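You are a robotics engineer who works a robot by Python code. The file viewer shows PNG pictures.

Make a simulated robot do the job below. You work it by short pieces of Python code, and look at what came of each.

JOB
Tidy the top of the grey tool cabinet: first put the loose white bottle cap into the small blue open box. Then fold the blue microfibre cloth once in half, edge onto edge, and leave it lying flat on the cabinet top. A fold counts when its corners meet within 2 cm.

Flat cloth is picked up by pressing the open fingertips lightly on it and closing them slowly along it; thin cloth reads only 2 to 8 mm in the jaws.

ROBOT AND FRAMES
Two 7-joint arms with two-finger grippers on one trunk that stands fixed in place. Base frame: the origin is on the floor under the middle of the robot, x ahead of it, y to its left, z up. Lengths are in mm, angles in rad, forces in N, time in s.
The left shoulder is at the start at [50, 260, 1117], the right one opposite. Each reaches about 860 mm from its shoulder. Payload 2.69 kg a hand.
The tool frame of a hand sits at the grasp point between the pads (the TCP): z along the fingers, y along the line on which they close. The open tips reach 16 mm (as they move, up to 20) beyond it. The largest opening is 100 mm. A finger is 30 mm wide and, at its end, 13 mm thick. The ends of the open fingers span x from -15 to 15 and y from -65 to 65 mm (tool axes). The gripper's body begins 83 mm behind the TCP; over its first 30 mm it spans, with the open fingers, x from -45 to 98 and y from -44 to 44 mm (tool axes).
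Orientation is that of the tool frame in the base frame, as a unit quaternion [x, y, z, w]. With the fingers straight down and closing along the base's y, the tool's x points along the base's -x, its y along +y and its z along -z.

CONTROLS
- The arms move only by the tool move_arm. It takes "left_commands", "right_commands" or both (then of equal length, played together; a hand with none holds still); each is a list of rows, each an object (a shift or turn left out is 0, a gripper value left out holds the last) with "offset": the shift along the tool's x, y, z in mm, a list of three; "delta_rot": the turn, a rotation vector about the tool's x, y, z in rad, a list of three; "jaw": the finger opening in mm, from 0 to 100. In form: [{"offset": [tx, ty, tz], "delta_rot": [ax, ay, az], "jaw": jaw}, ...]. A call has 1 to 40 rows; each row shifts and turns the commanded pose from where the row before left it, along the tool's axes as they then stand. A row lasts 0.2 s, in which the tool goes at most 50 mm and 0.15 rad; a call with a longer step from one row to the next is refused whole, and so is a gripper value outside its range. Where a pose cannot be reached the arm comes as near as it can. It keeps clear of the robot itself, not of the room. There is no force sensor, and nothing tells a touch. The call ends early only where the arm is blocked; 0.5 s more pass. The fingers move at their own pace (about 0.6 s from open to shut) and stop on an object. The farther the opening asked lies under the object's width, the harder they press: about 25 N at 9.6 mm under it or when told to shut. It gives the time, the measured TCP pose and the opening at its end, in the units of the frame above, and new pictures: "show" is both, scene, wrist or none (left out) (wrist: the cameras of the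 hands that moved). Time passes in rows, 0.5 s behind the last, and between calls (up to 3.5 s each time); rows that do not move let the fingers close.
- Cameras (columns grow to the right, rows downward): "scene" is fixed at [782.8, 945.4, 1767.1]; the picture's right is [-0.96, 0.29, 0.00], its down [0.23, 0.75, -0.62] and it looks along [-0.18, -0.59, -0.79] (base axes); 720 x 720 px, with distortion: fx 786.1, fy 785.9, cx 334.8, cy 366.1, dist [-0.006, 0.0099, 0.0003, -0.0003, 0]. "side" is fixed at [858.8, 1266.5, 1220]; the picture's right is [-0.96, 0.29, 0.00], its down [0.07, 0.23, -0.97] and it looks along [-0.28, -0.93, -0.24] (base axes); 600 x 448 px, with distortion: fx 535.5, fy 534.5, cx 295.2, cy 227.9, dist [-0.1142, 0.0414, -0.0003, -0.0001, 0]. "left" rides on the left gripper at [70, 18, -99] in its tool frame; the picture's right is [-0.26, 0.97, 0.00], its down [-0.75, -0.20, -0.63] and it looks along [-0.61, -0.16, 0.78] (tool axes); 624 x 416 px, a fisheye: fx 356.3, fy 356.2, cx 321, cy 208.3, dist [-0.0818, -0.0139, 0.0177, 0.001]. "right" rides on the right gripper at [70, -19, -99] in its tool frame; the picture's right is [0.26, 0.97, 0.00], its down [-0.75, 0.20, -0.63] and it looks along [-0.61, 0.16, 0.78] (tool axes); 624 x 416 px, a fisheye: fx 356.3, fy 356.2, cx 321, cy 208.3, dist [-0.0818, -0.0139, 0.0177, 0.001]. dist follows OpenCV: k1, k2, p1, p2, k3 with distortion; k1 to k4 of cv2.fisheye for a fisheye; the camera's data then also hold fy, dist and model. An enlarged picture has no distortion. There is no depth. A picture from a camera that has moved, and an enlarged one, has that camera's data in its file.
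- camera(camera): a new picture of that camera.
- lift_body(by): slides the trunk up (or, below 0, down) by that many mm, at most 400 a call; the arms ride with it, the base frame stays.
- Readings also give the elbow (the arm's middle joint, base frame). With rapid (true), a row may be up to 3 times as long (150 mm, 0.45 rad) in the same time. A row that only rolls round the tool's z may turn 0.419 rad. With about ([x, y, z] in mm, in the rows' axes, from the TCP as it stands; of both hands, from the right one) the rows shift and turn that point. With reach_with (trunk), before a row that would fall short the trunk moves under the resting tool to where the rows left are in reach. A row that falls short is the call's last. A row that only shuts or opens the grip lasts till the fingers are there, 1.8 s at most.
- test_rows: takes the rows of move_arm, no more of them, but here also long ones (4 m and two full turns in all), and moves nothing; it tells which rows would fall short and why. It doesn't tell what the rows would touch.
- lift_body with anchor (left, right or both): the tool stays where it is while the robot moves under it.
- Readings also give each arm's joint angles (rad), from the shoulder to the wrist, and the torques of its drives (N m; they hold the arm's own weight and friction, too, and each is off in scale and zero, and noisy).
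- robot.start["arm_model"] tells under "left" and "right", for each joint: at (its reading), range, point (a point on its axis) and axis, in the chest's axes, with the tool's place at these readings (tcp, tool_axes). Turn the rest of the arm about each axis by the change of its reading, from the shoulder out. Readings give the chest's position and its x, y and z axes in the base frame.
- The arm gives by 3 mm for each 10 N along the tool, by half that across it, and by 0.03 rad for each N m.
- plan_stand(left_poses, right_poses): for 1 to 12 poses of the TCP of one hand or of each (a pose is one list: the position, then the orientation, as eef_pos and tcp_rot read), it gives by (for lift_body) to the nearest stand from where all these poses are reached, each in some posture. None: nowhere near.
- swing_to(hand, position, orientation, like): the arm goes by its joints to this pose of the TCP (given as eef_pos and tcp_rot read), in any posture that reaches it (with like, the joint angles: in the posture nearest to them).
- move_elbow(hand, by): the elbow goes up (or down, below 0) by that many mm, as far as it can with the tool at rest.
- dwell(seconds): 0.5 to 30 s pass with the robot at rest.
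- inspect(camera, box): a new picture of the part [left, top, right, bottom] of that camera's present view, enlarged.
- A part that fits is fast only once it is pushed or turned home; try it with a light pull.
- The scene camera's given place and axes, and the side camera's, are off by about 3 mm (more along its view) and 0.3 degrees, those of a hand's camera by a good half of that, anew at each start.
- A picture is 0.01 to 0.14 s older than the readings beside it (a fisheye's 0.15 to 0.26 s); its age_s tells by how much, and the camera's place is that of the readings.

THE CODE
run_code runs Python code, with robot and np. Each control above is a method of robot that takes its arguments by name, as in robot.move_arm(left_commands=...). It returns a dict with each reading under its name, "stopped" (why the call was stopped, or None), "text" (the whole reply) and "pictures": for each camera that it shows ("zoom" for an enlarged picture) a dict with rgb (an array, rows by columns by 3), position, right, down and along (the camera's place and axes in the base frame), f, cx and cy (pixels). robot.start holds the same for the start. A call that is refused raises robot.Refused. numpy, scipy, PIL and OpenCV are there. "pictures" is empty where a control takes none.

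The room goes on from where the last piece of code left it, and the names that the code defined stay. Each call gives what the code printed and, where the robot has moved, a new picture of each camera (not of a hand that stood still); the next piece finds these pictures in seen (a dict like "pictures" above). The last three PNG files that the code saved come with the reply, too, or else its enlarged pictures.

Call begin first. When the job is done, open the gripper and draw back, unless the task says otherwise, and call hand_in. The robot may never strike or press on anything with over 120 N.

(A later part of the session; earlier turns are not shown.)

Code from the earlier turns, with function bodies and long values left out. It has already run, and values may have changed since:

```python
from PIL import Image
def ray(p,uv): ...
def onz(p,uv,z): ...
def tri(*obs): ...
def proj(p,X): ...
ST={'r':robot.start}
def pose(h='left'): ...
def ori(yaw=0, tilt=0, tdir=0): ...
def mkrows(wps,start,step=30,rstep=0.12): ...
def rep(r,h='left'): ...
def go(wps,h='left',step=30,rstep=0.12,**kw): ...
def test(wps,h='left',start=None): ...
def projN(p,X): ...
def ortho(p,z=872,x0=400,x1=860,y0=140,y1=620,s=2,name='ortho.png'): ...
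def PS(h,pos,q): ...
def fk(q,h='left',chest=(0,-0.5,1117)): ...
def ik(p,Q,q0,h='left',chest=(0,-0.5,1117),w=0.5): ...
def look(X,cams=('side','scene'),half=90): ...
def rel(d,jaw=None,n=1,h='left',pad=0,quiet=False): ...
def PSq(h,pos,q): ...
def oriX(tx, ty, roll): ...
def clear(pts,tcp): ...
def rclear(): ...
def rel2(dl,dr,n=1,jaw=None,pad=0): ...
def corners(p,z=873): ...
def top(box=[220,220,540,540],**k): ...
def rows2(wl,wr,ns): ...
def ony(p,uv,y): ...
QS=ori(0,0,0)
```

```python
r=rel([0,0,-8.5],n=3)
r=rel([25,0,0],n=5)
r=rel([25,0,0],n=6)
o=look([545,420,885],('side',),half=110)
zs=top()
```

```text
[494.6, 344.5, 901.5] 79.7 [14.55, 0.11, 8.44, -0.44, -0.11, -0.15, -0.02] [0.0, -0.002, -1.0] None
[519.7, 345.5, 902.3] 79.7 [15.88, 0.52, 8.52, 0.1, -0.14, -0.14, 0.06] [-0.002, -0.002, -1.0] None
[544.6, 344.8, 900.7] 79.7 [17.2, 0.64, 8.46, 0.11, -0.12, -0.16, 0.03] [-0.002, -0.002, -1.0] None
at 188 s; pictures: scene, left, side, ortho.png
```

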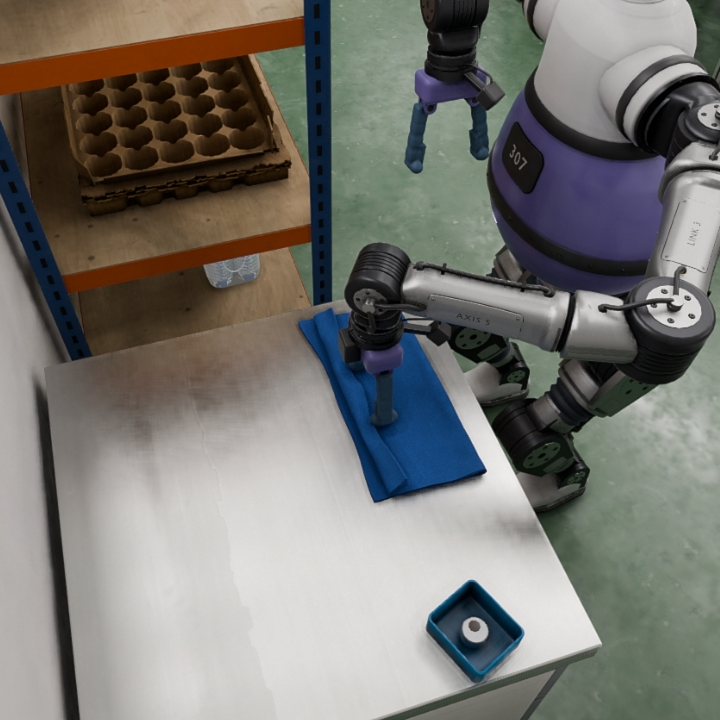

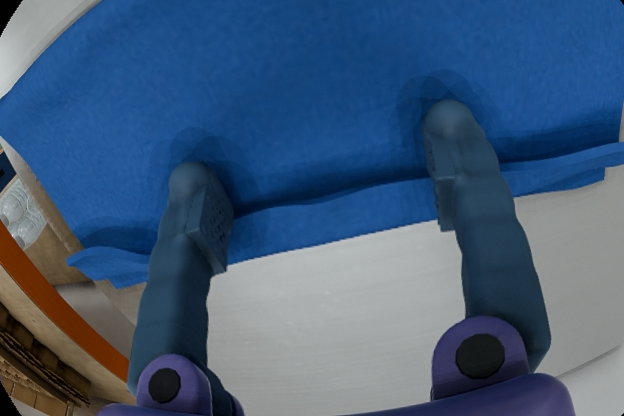

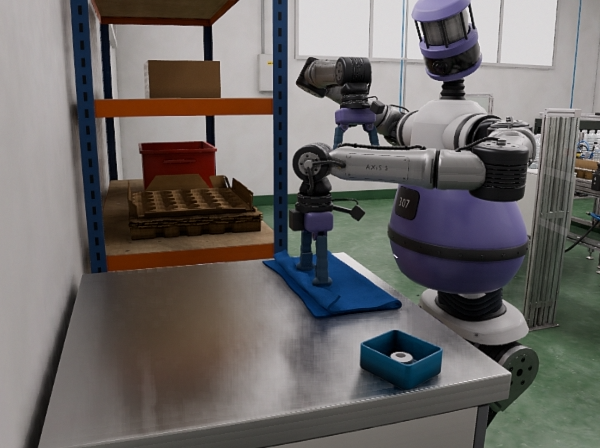

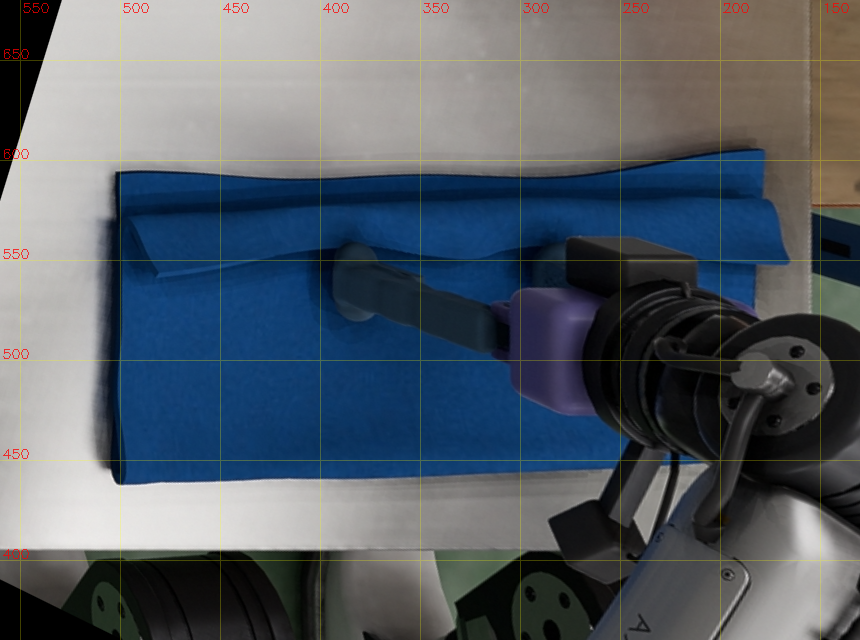

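```python
r=rel([20,0,1.5],n=5)
o=look([560,420,885],('side',),half=130)
r=rel([25,0,1.5],n=6)
o=look([560,420,885],('side',),half=130)
zs=top()
```

```text
[564.9, 344.0, 904.7] 79.7 [18.02, -0.2, 8.27, -0.34, -0.11, -0.16, -0.02] [-0.002, -0.002, -1.0] None
[592.0, 343.8, 906.0] 79.7 [18.27, 0.37, 7.92, 0.27, -0.13, -0.15, 0.01] [-0.002, -0.002, -1.0] None
at 191 s; pictures: scene, left, side, ortho.png
```

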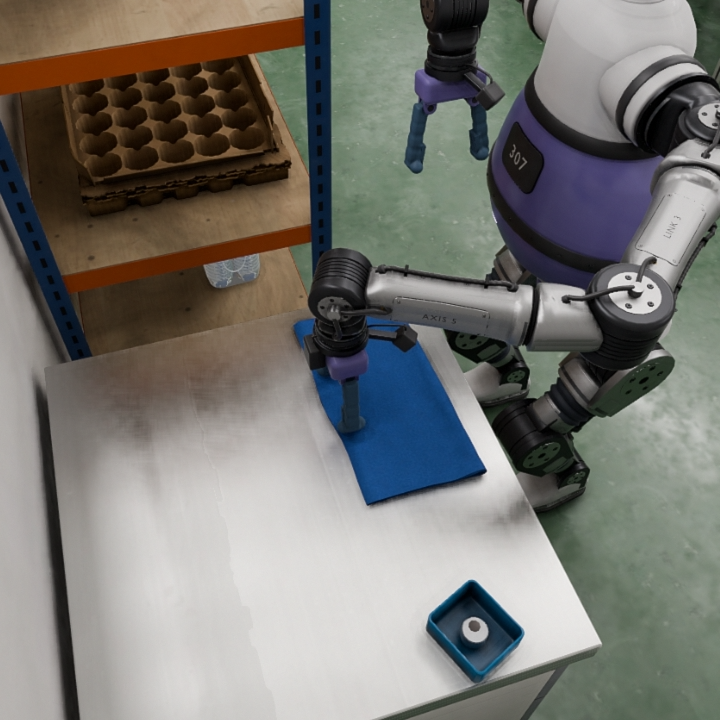

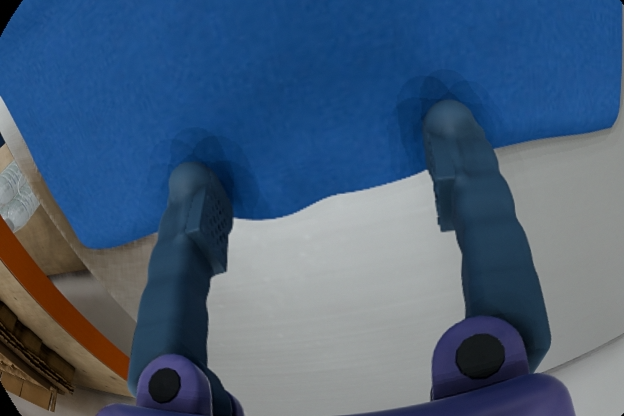

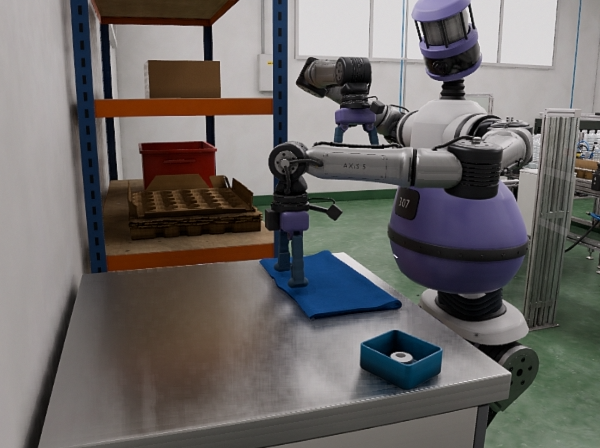

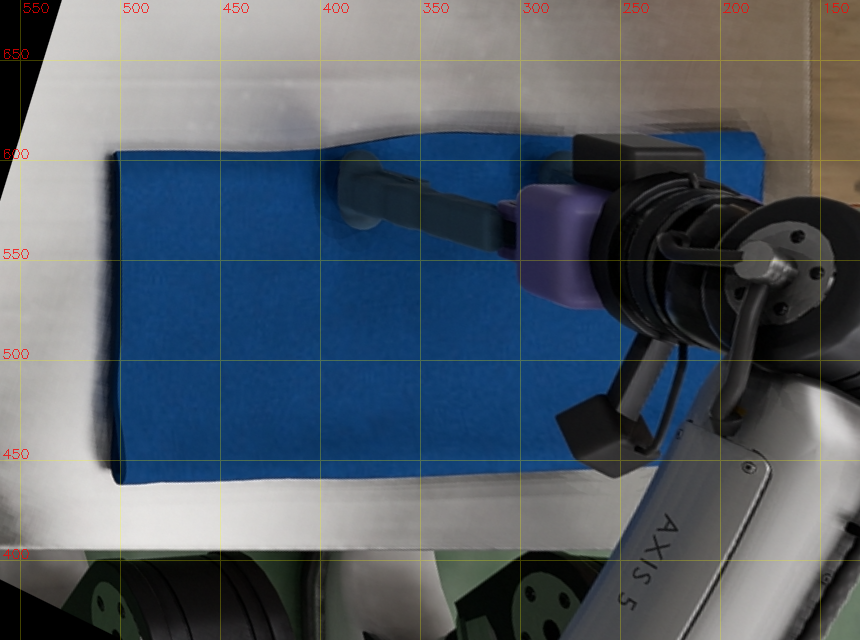

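```python
r=rel([0,0,50],n=5)
r=go([([440,500,1060],ori(0,0,0),80)],'left')
zs=top(box=[260,260,520,520])
o=look([590,495,878],('side',),half=70)
o2=look([600,190,878],('scene',),half=70)
o['scene']=o2['scene']
Image.fromarray(o['side']['rgb']).save('c1.png');Image.fromarray(o2['scene']['rgb']).save('c2.png')
```

```text
[591.5, 345.2, 955.9] 79.7 [18.82, -0.98, 7.91, -0.45, -0.05, -0.31, -0.03] [0.0, -0.004, -1.0] None
left t 194.6 pos [438.2, 499.1, 1060.6] z-axis [0.008, 0.006, -1.0] y-axis [0.004, 1.0, 0.006] w 79.7 stopped None
   q [1.731, 1.309, -1.312, 1.616, 1.627, -1.974, 0.319] tq [11.21, -3.06, 7.57, -1.07, -0.16, -0.34, 0.04] elb [151.7, 572.1, 1137.1] chest [0.4, 0.7, 1114.5]
at 195 s; pictures: scene, left, side, ortho.png, c1.png, c2.png
```

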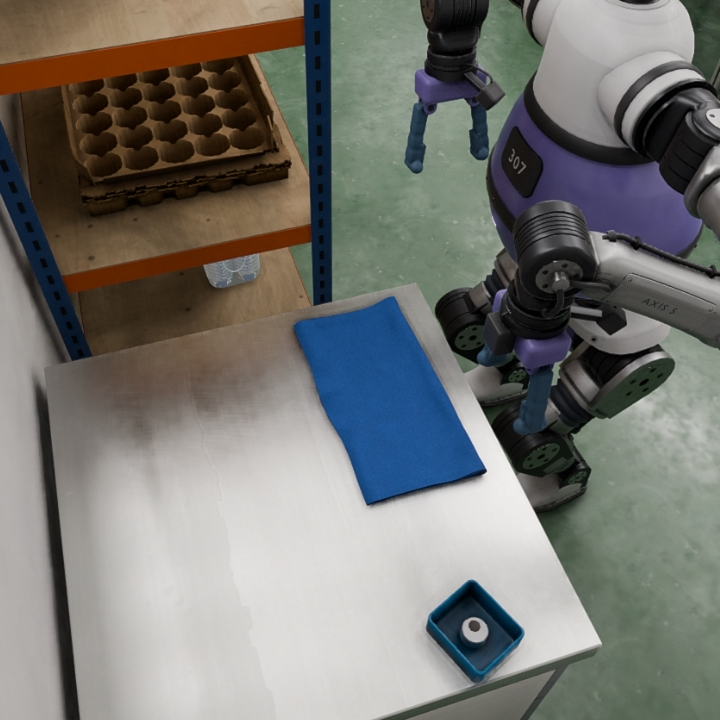

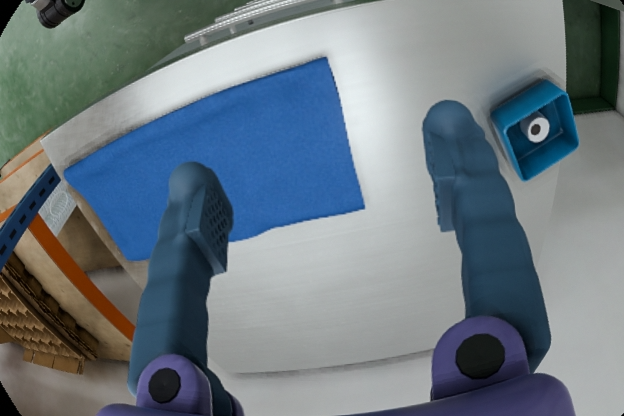

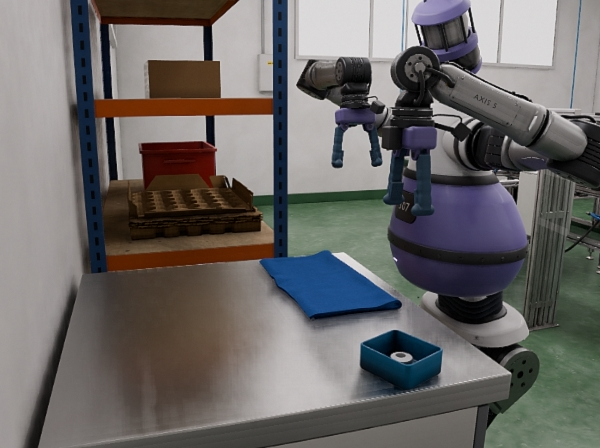

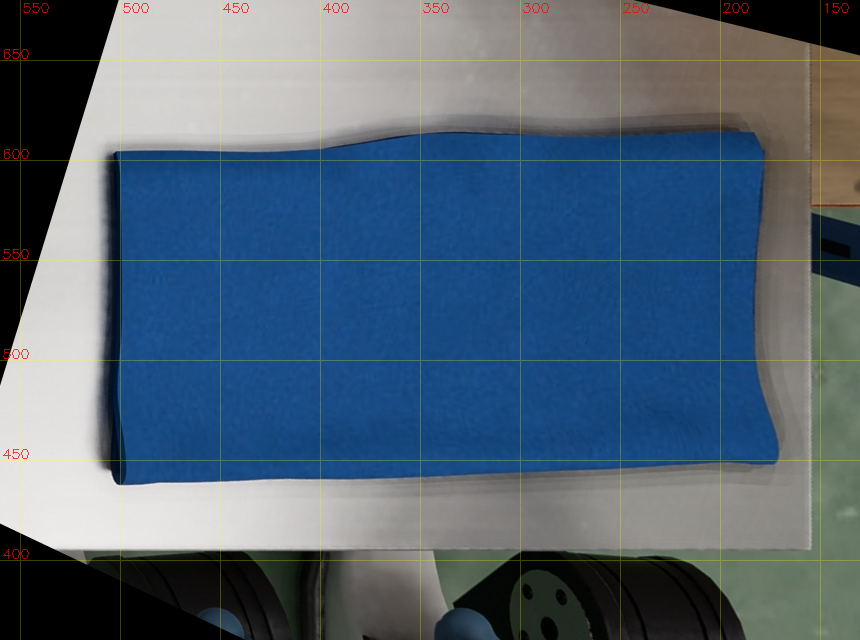

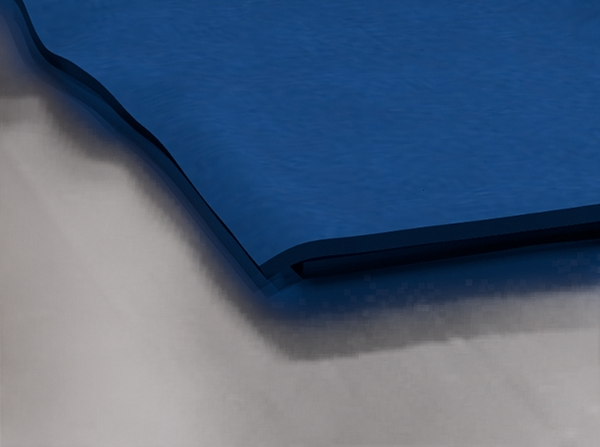

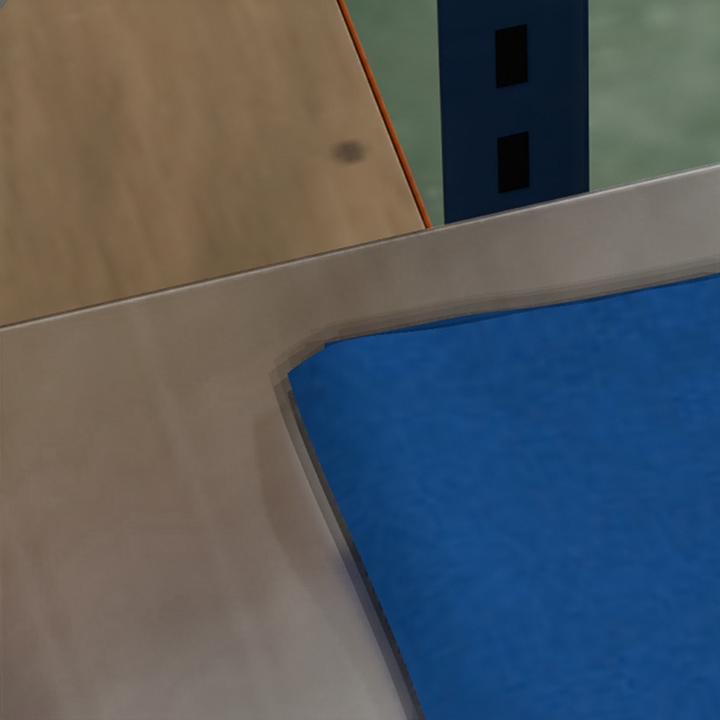

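```python
r=rel2([-90,10,20],[-20,-40,30],n=5,jaw=100)
r=robot.dwell(seconds=5);ST['r']=r
s1=look([590,495,878],('side',),half=70)['side'];s2=look([600,190,878],('scene',),half=70)['scene']
a1,a2=onz(s1,(262,272),871),onz(s1,(303,269),871);print('left pair',a1,a2,np.linalg.norm(a1-a2))
b1,b2=onz(s2,(288,375),873),onz(s2,(325,344),873);print('right pair',b1,b2,np.linalg.norm(b1-b2))
print('changed since last look',np.abs(s1['rgb'].astype(int)-o['side']['rgb']).mean())
f1=look([520,380,878],('side',),half=170)['side'];f2=look([540,695,890],('scene',),half=90)['scene']
Image.fromarray(np.vstack([f1['rgb'],s1['rgb']])).save('f1.png');Image.fromarray(f2['rgb']).save('f2.png');Image.fromarray(s2['rgb']).save('f3.png')
```

```text
l [349.4, 509.5, 1079.3] 99.5 [7.8, -13.78, 7.54, -1.53] | r [340.4, 69.3, 1110.0] 99.7 [13.13, 2.98, 7.33, -3.55] | None
left pair [602.9 503.2 871. ] [593.1 504.3 871. ] 9.837440090524266
right pair [613.9 183.9 873. ] [604.9 178.2 873. ] 10.615806109251407
changed since last look 1.684935371613224
at 202 s; pictures: scene, right, left, side, f1.png, f2.png, f3.png
```

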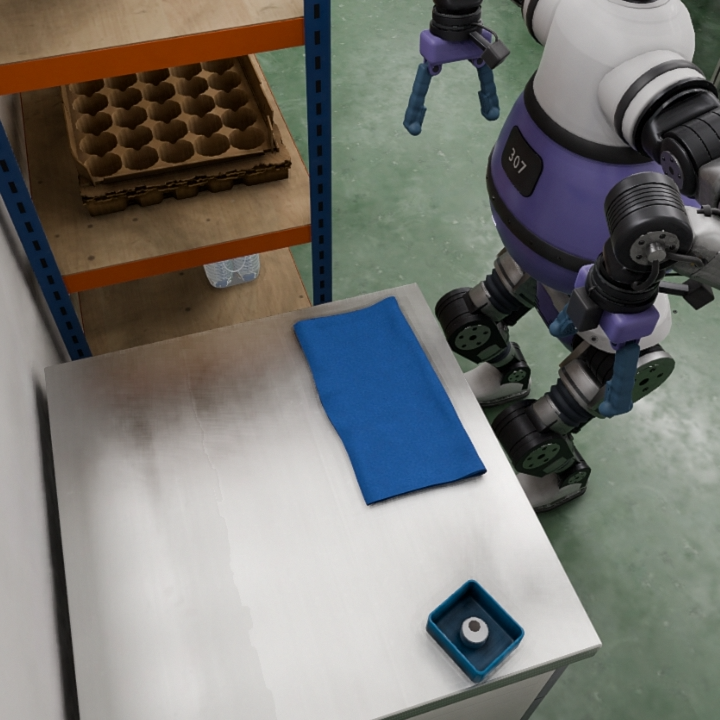

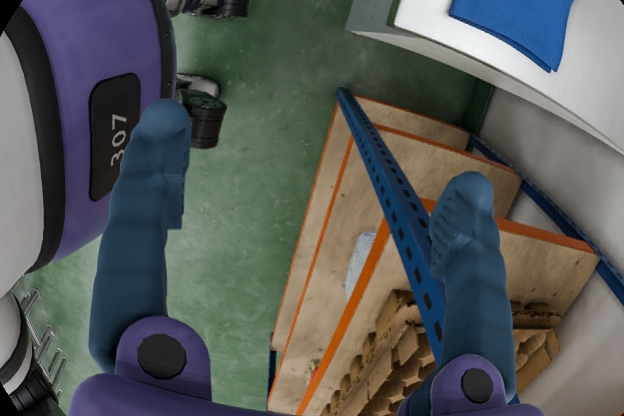

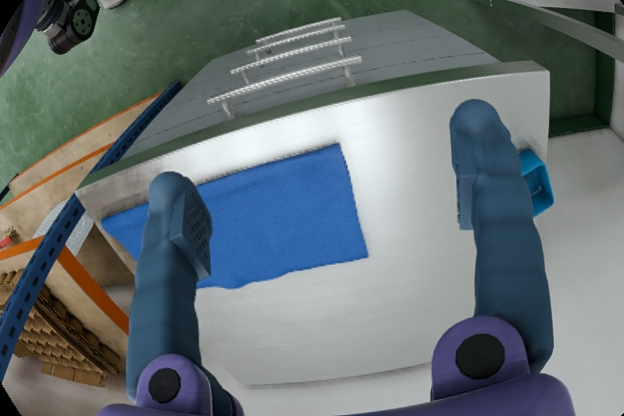

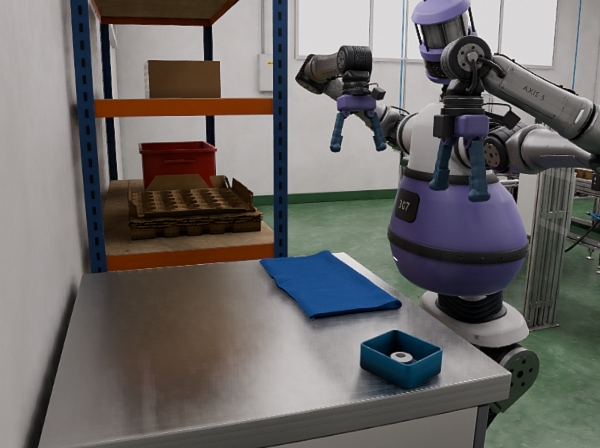

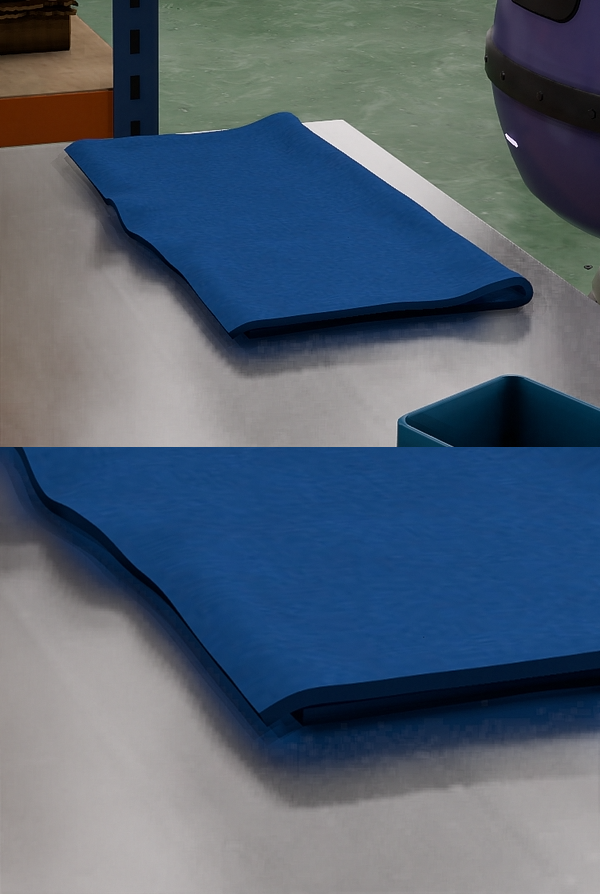

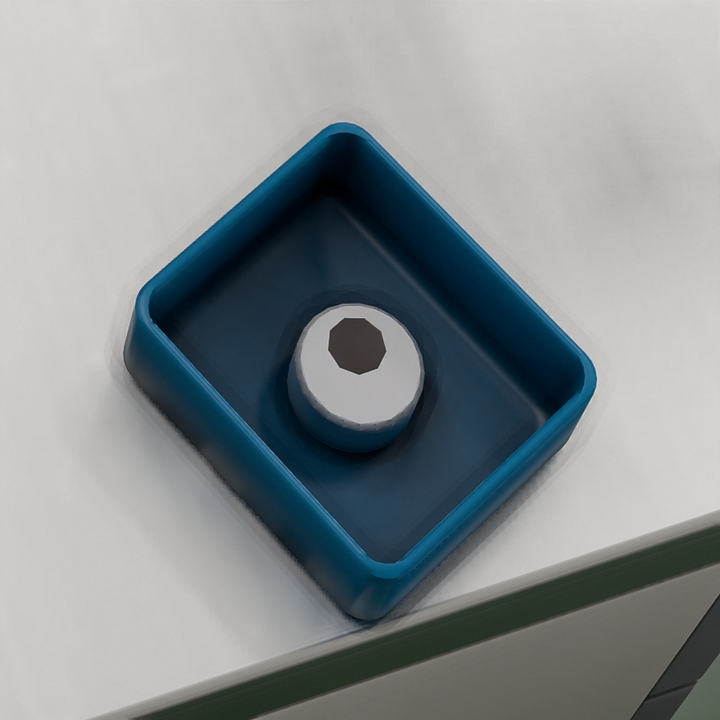

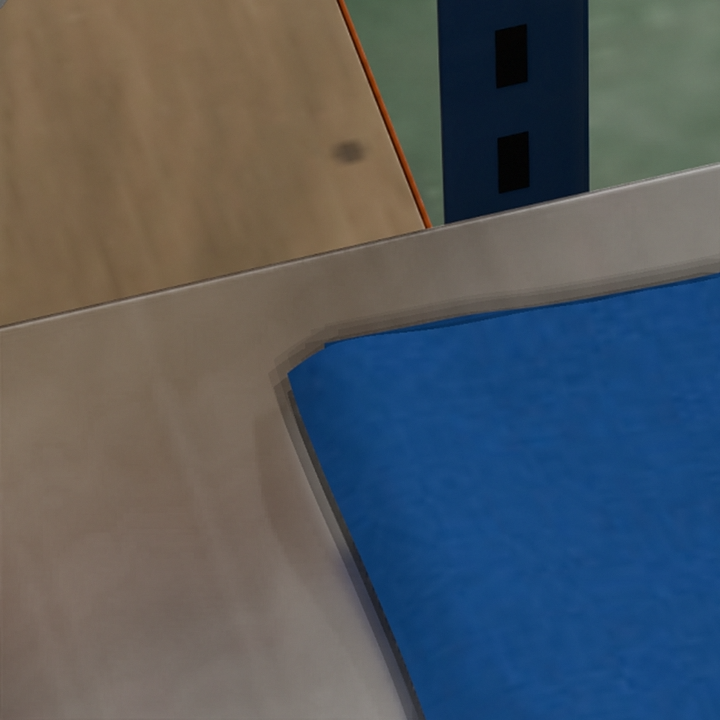

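```python
rep(ST['r']);rep(ST['r'],'right')
q=np.array(ST['r']['left_joint angles']);print(fk(q)[2])
z=robot.inspect(camera='side',box=[380,0,600,220])
```

```text
left t 201.8 pos [349.5, 509.6, 1079.4] z-axis [0.002, 0.01, -1.0] y-axis [0.002, 1.0, 0.01] w 99.5 stopped None
   q [2.798, 1.52, -2.314, 1.852, 1.758, -2.023, 0.349] tq [7.63, -13.96, 7.44, -1.52, -0.06, -0.26, 0.01] elb [71.3, 588.8, 1142.3] chest [-1.3, 0.6, 1116.6]
right t 201.8 pos [340.0, 69.8, 1110.4] z-axis [-0.003, 0.172, -0.985] y-axis [1.0, -0.001, -0.003] w 99.7 stopped None
   q [2.122, 0.141, -1.531, 1.712, -1.014, 1.431, 0.023] tq [12.96, 3.7, 7.15, -3.53, 0.06, -0.35, -0.13] elb [329.0, -289.2, 1291.5] chest [-1.3, 0.6, 1116.6]
[array([  50. ,  190.9, 1117. ]), array([  50. ,  259.5, 1117. ]), array([  51.7,  358.4, 1121.8]), array([  73.3,  588.3, 1142.1]), array([ 165.1,  575.3, 1189.9]), array([ 349. ,  507.2, 1284.1]), array([ 348.9,  507.6, 1229.1])]
at 202 s; pictures: 308_zoom.png
```

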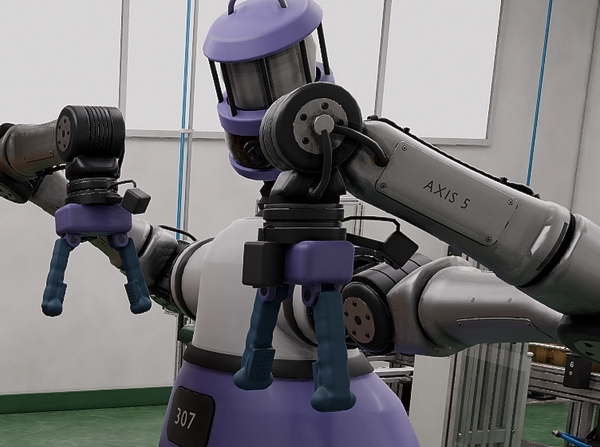

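Request:
hand_in()

```text
Handed in.
```

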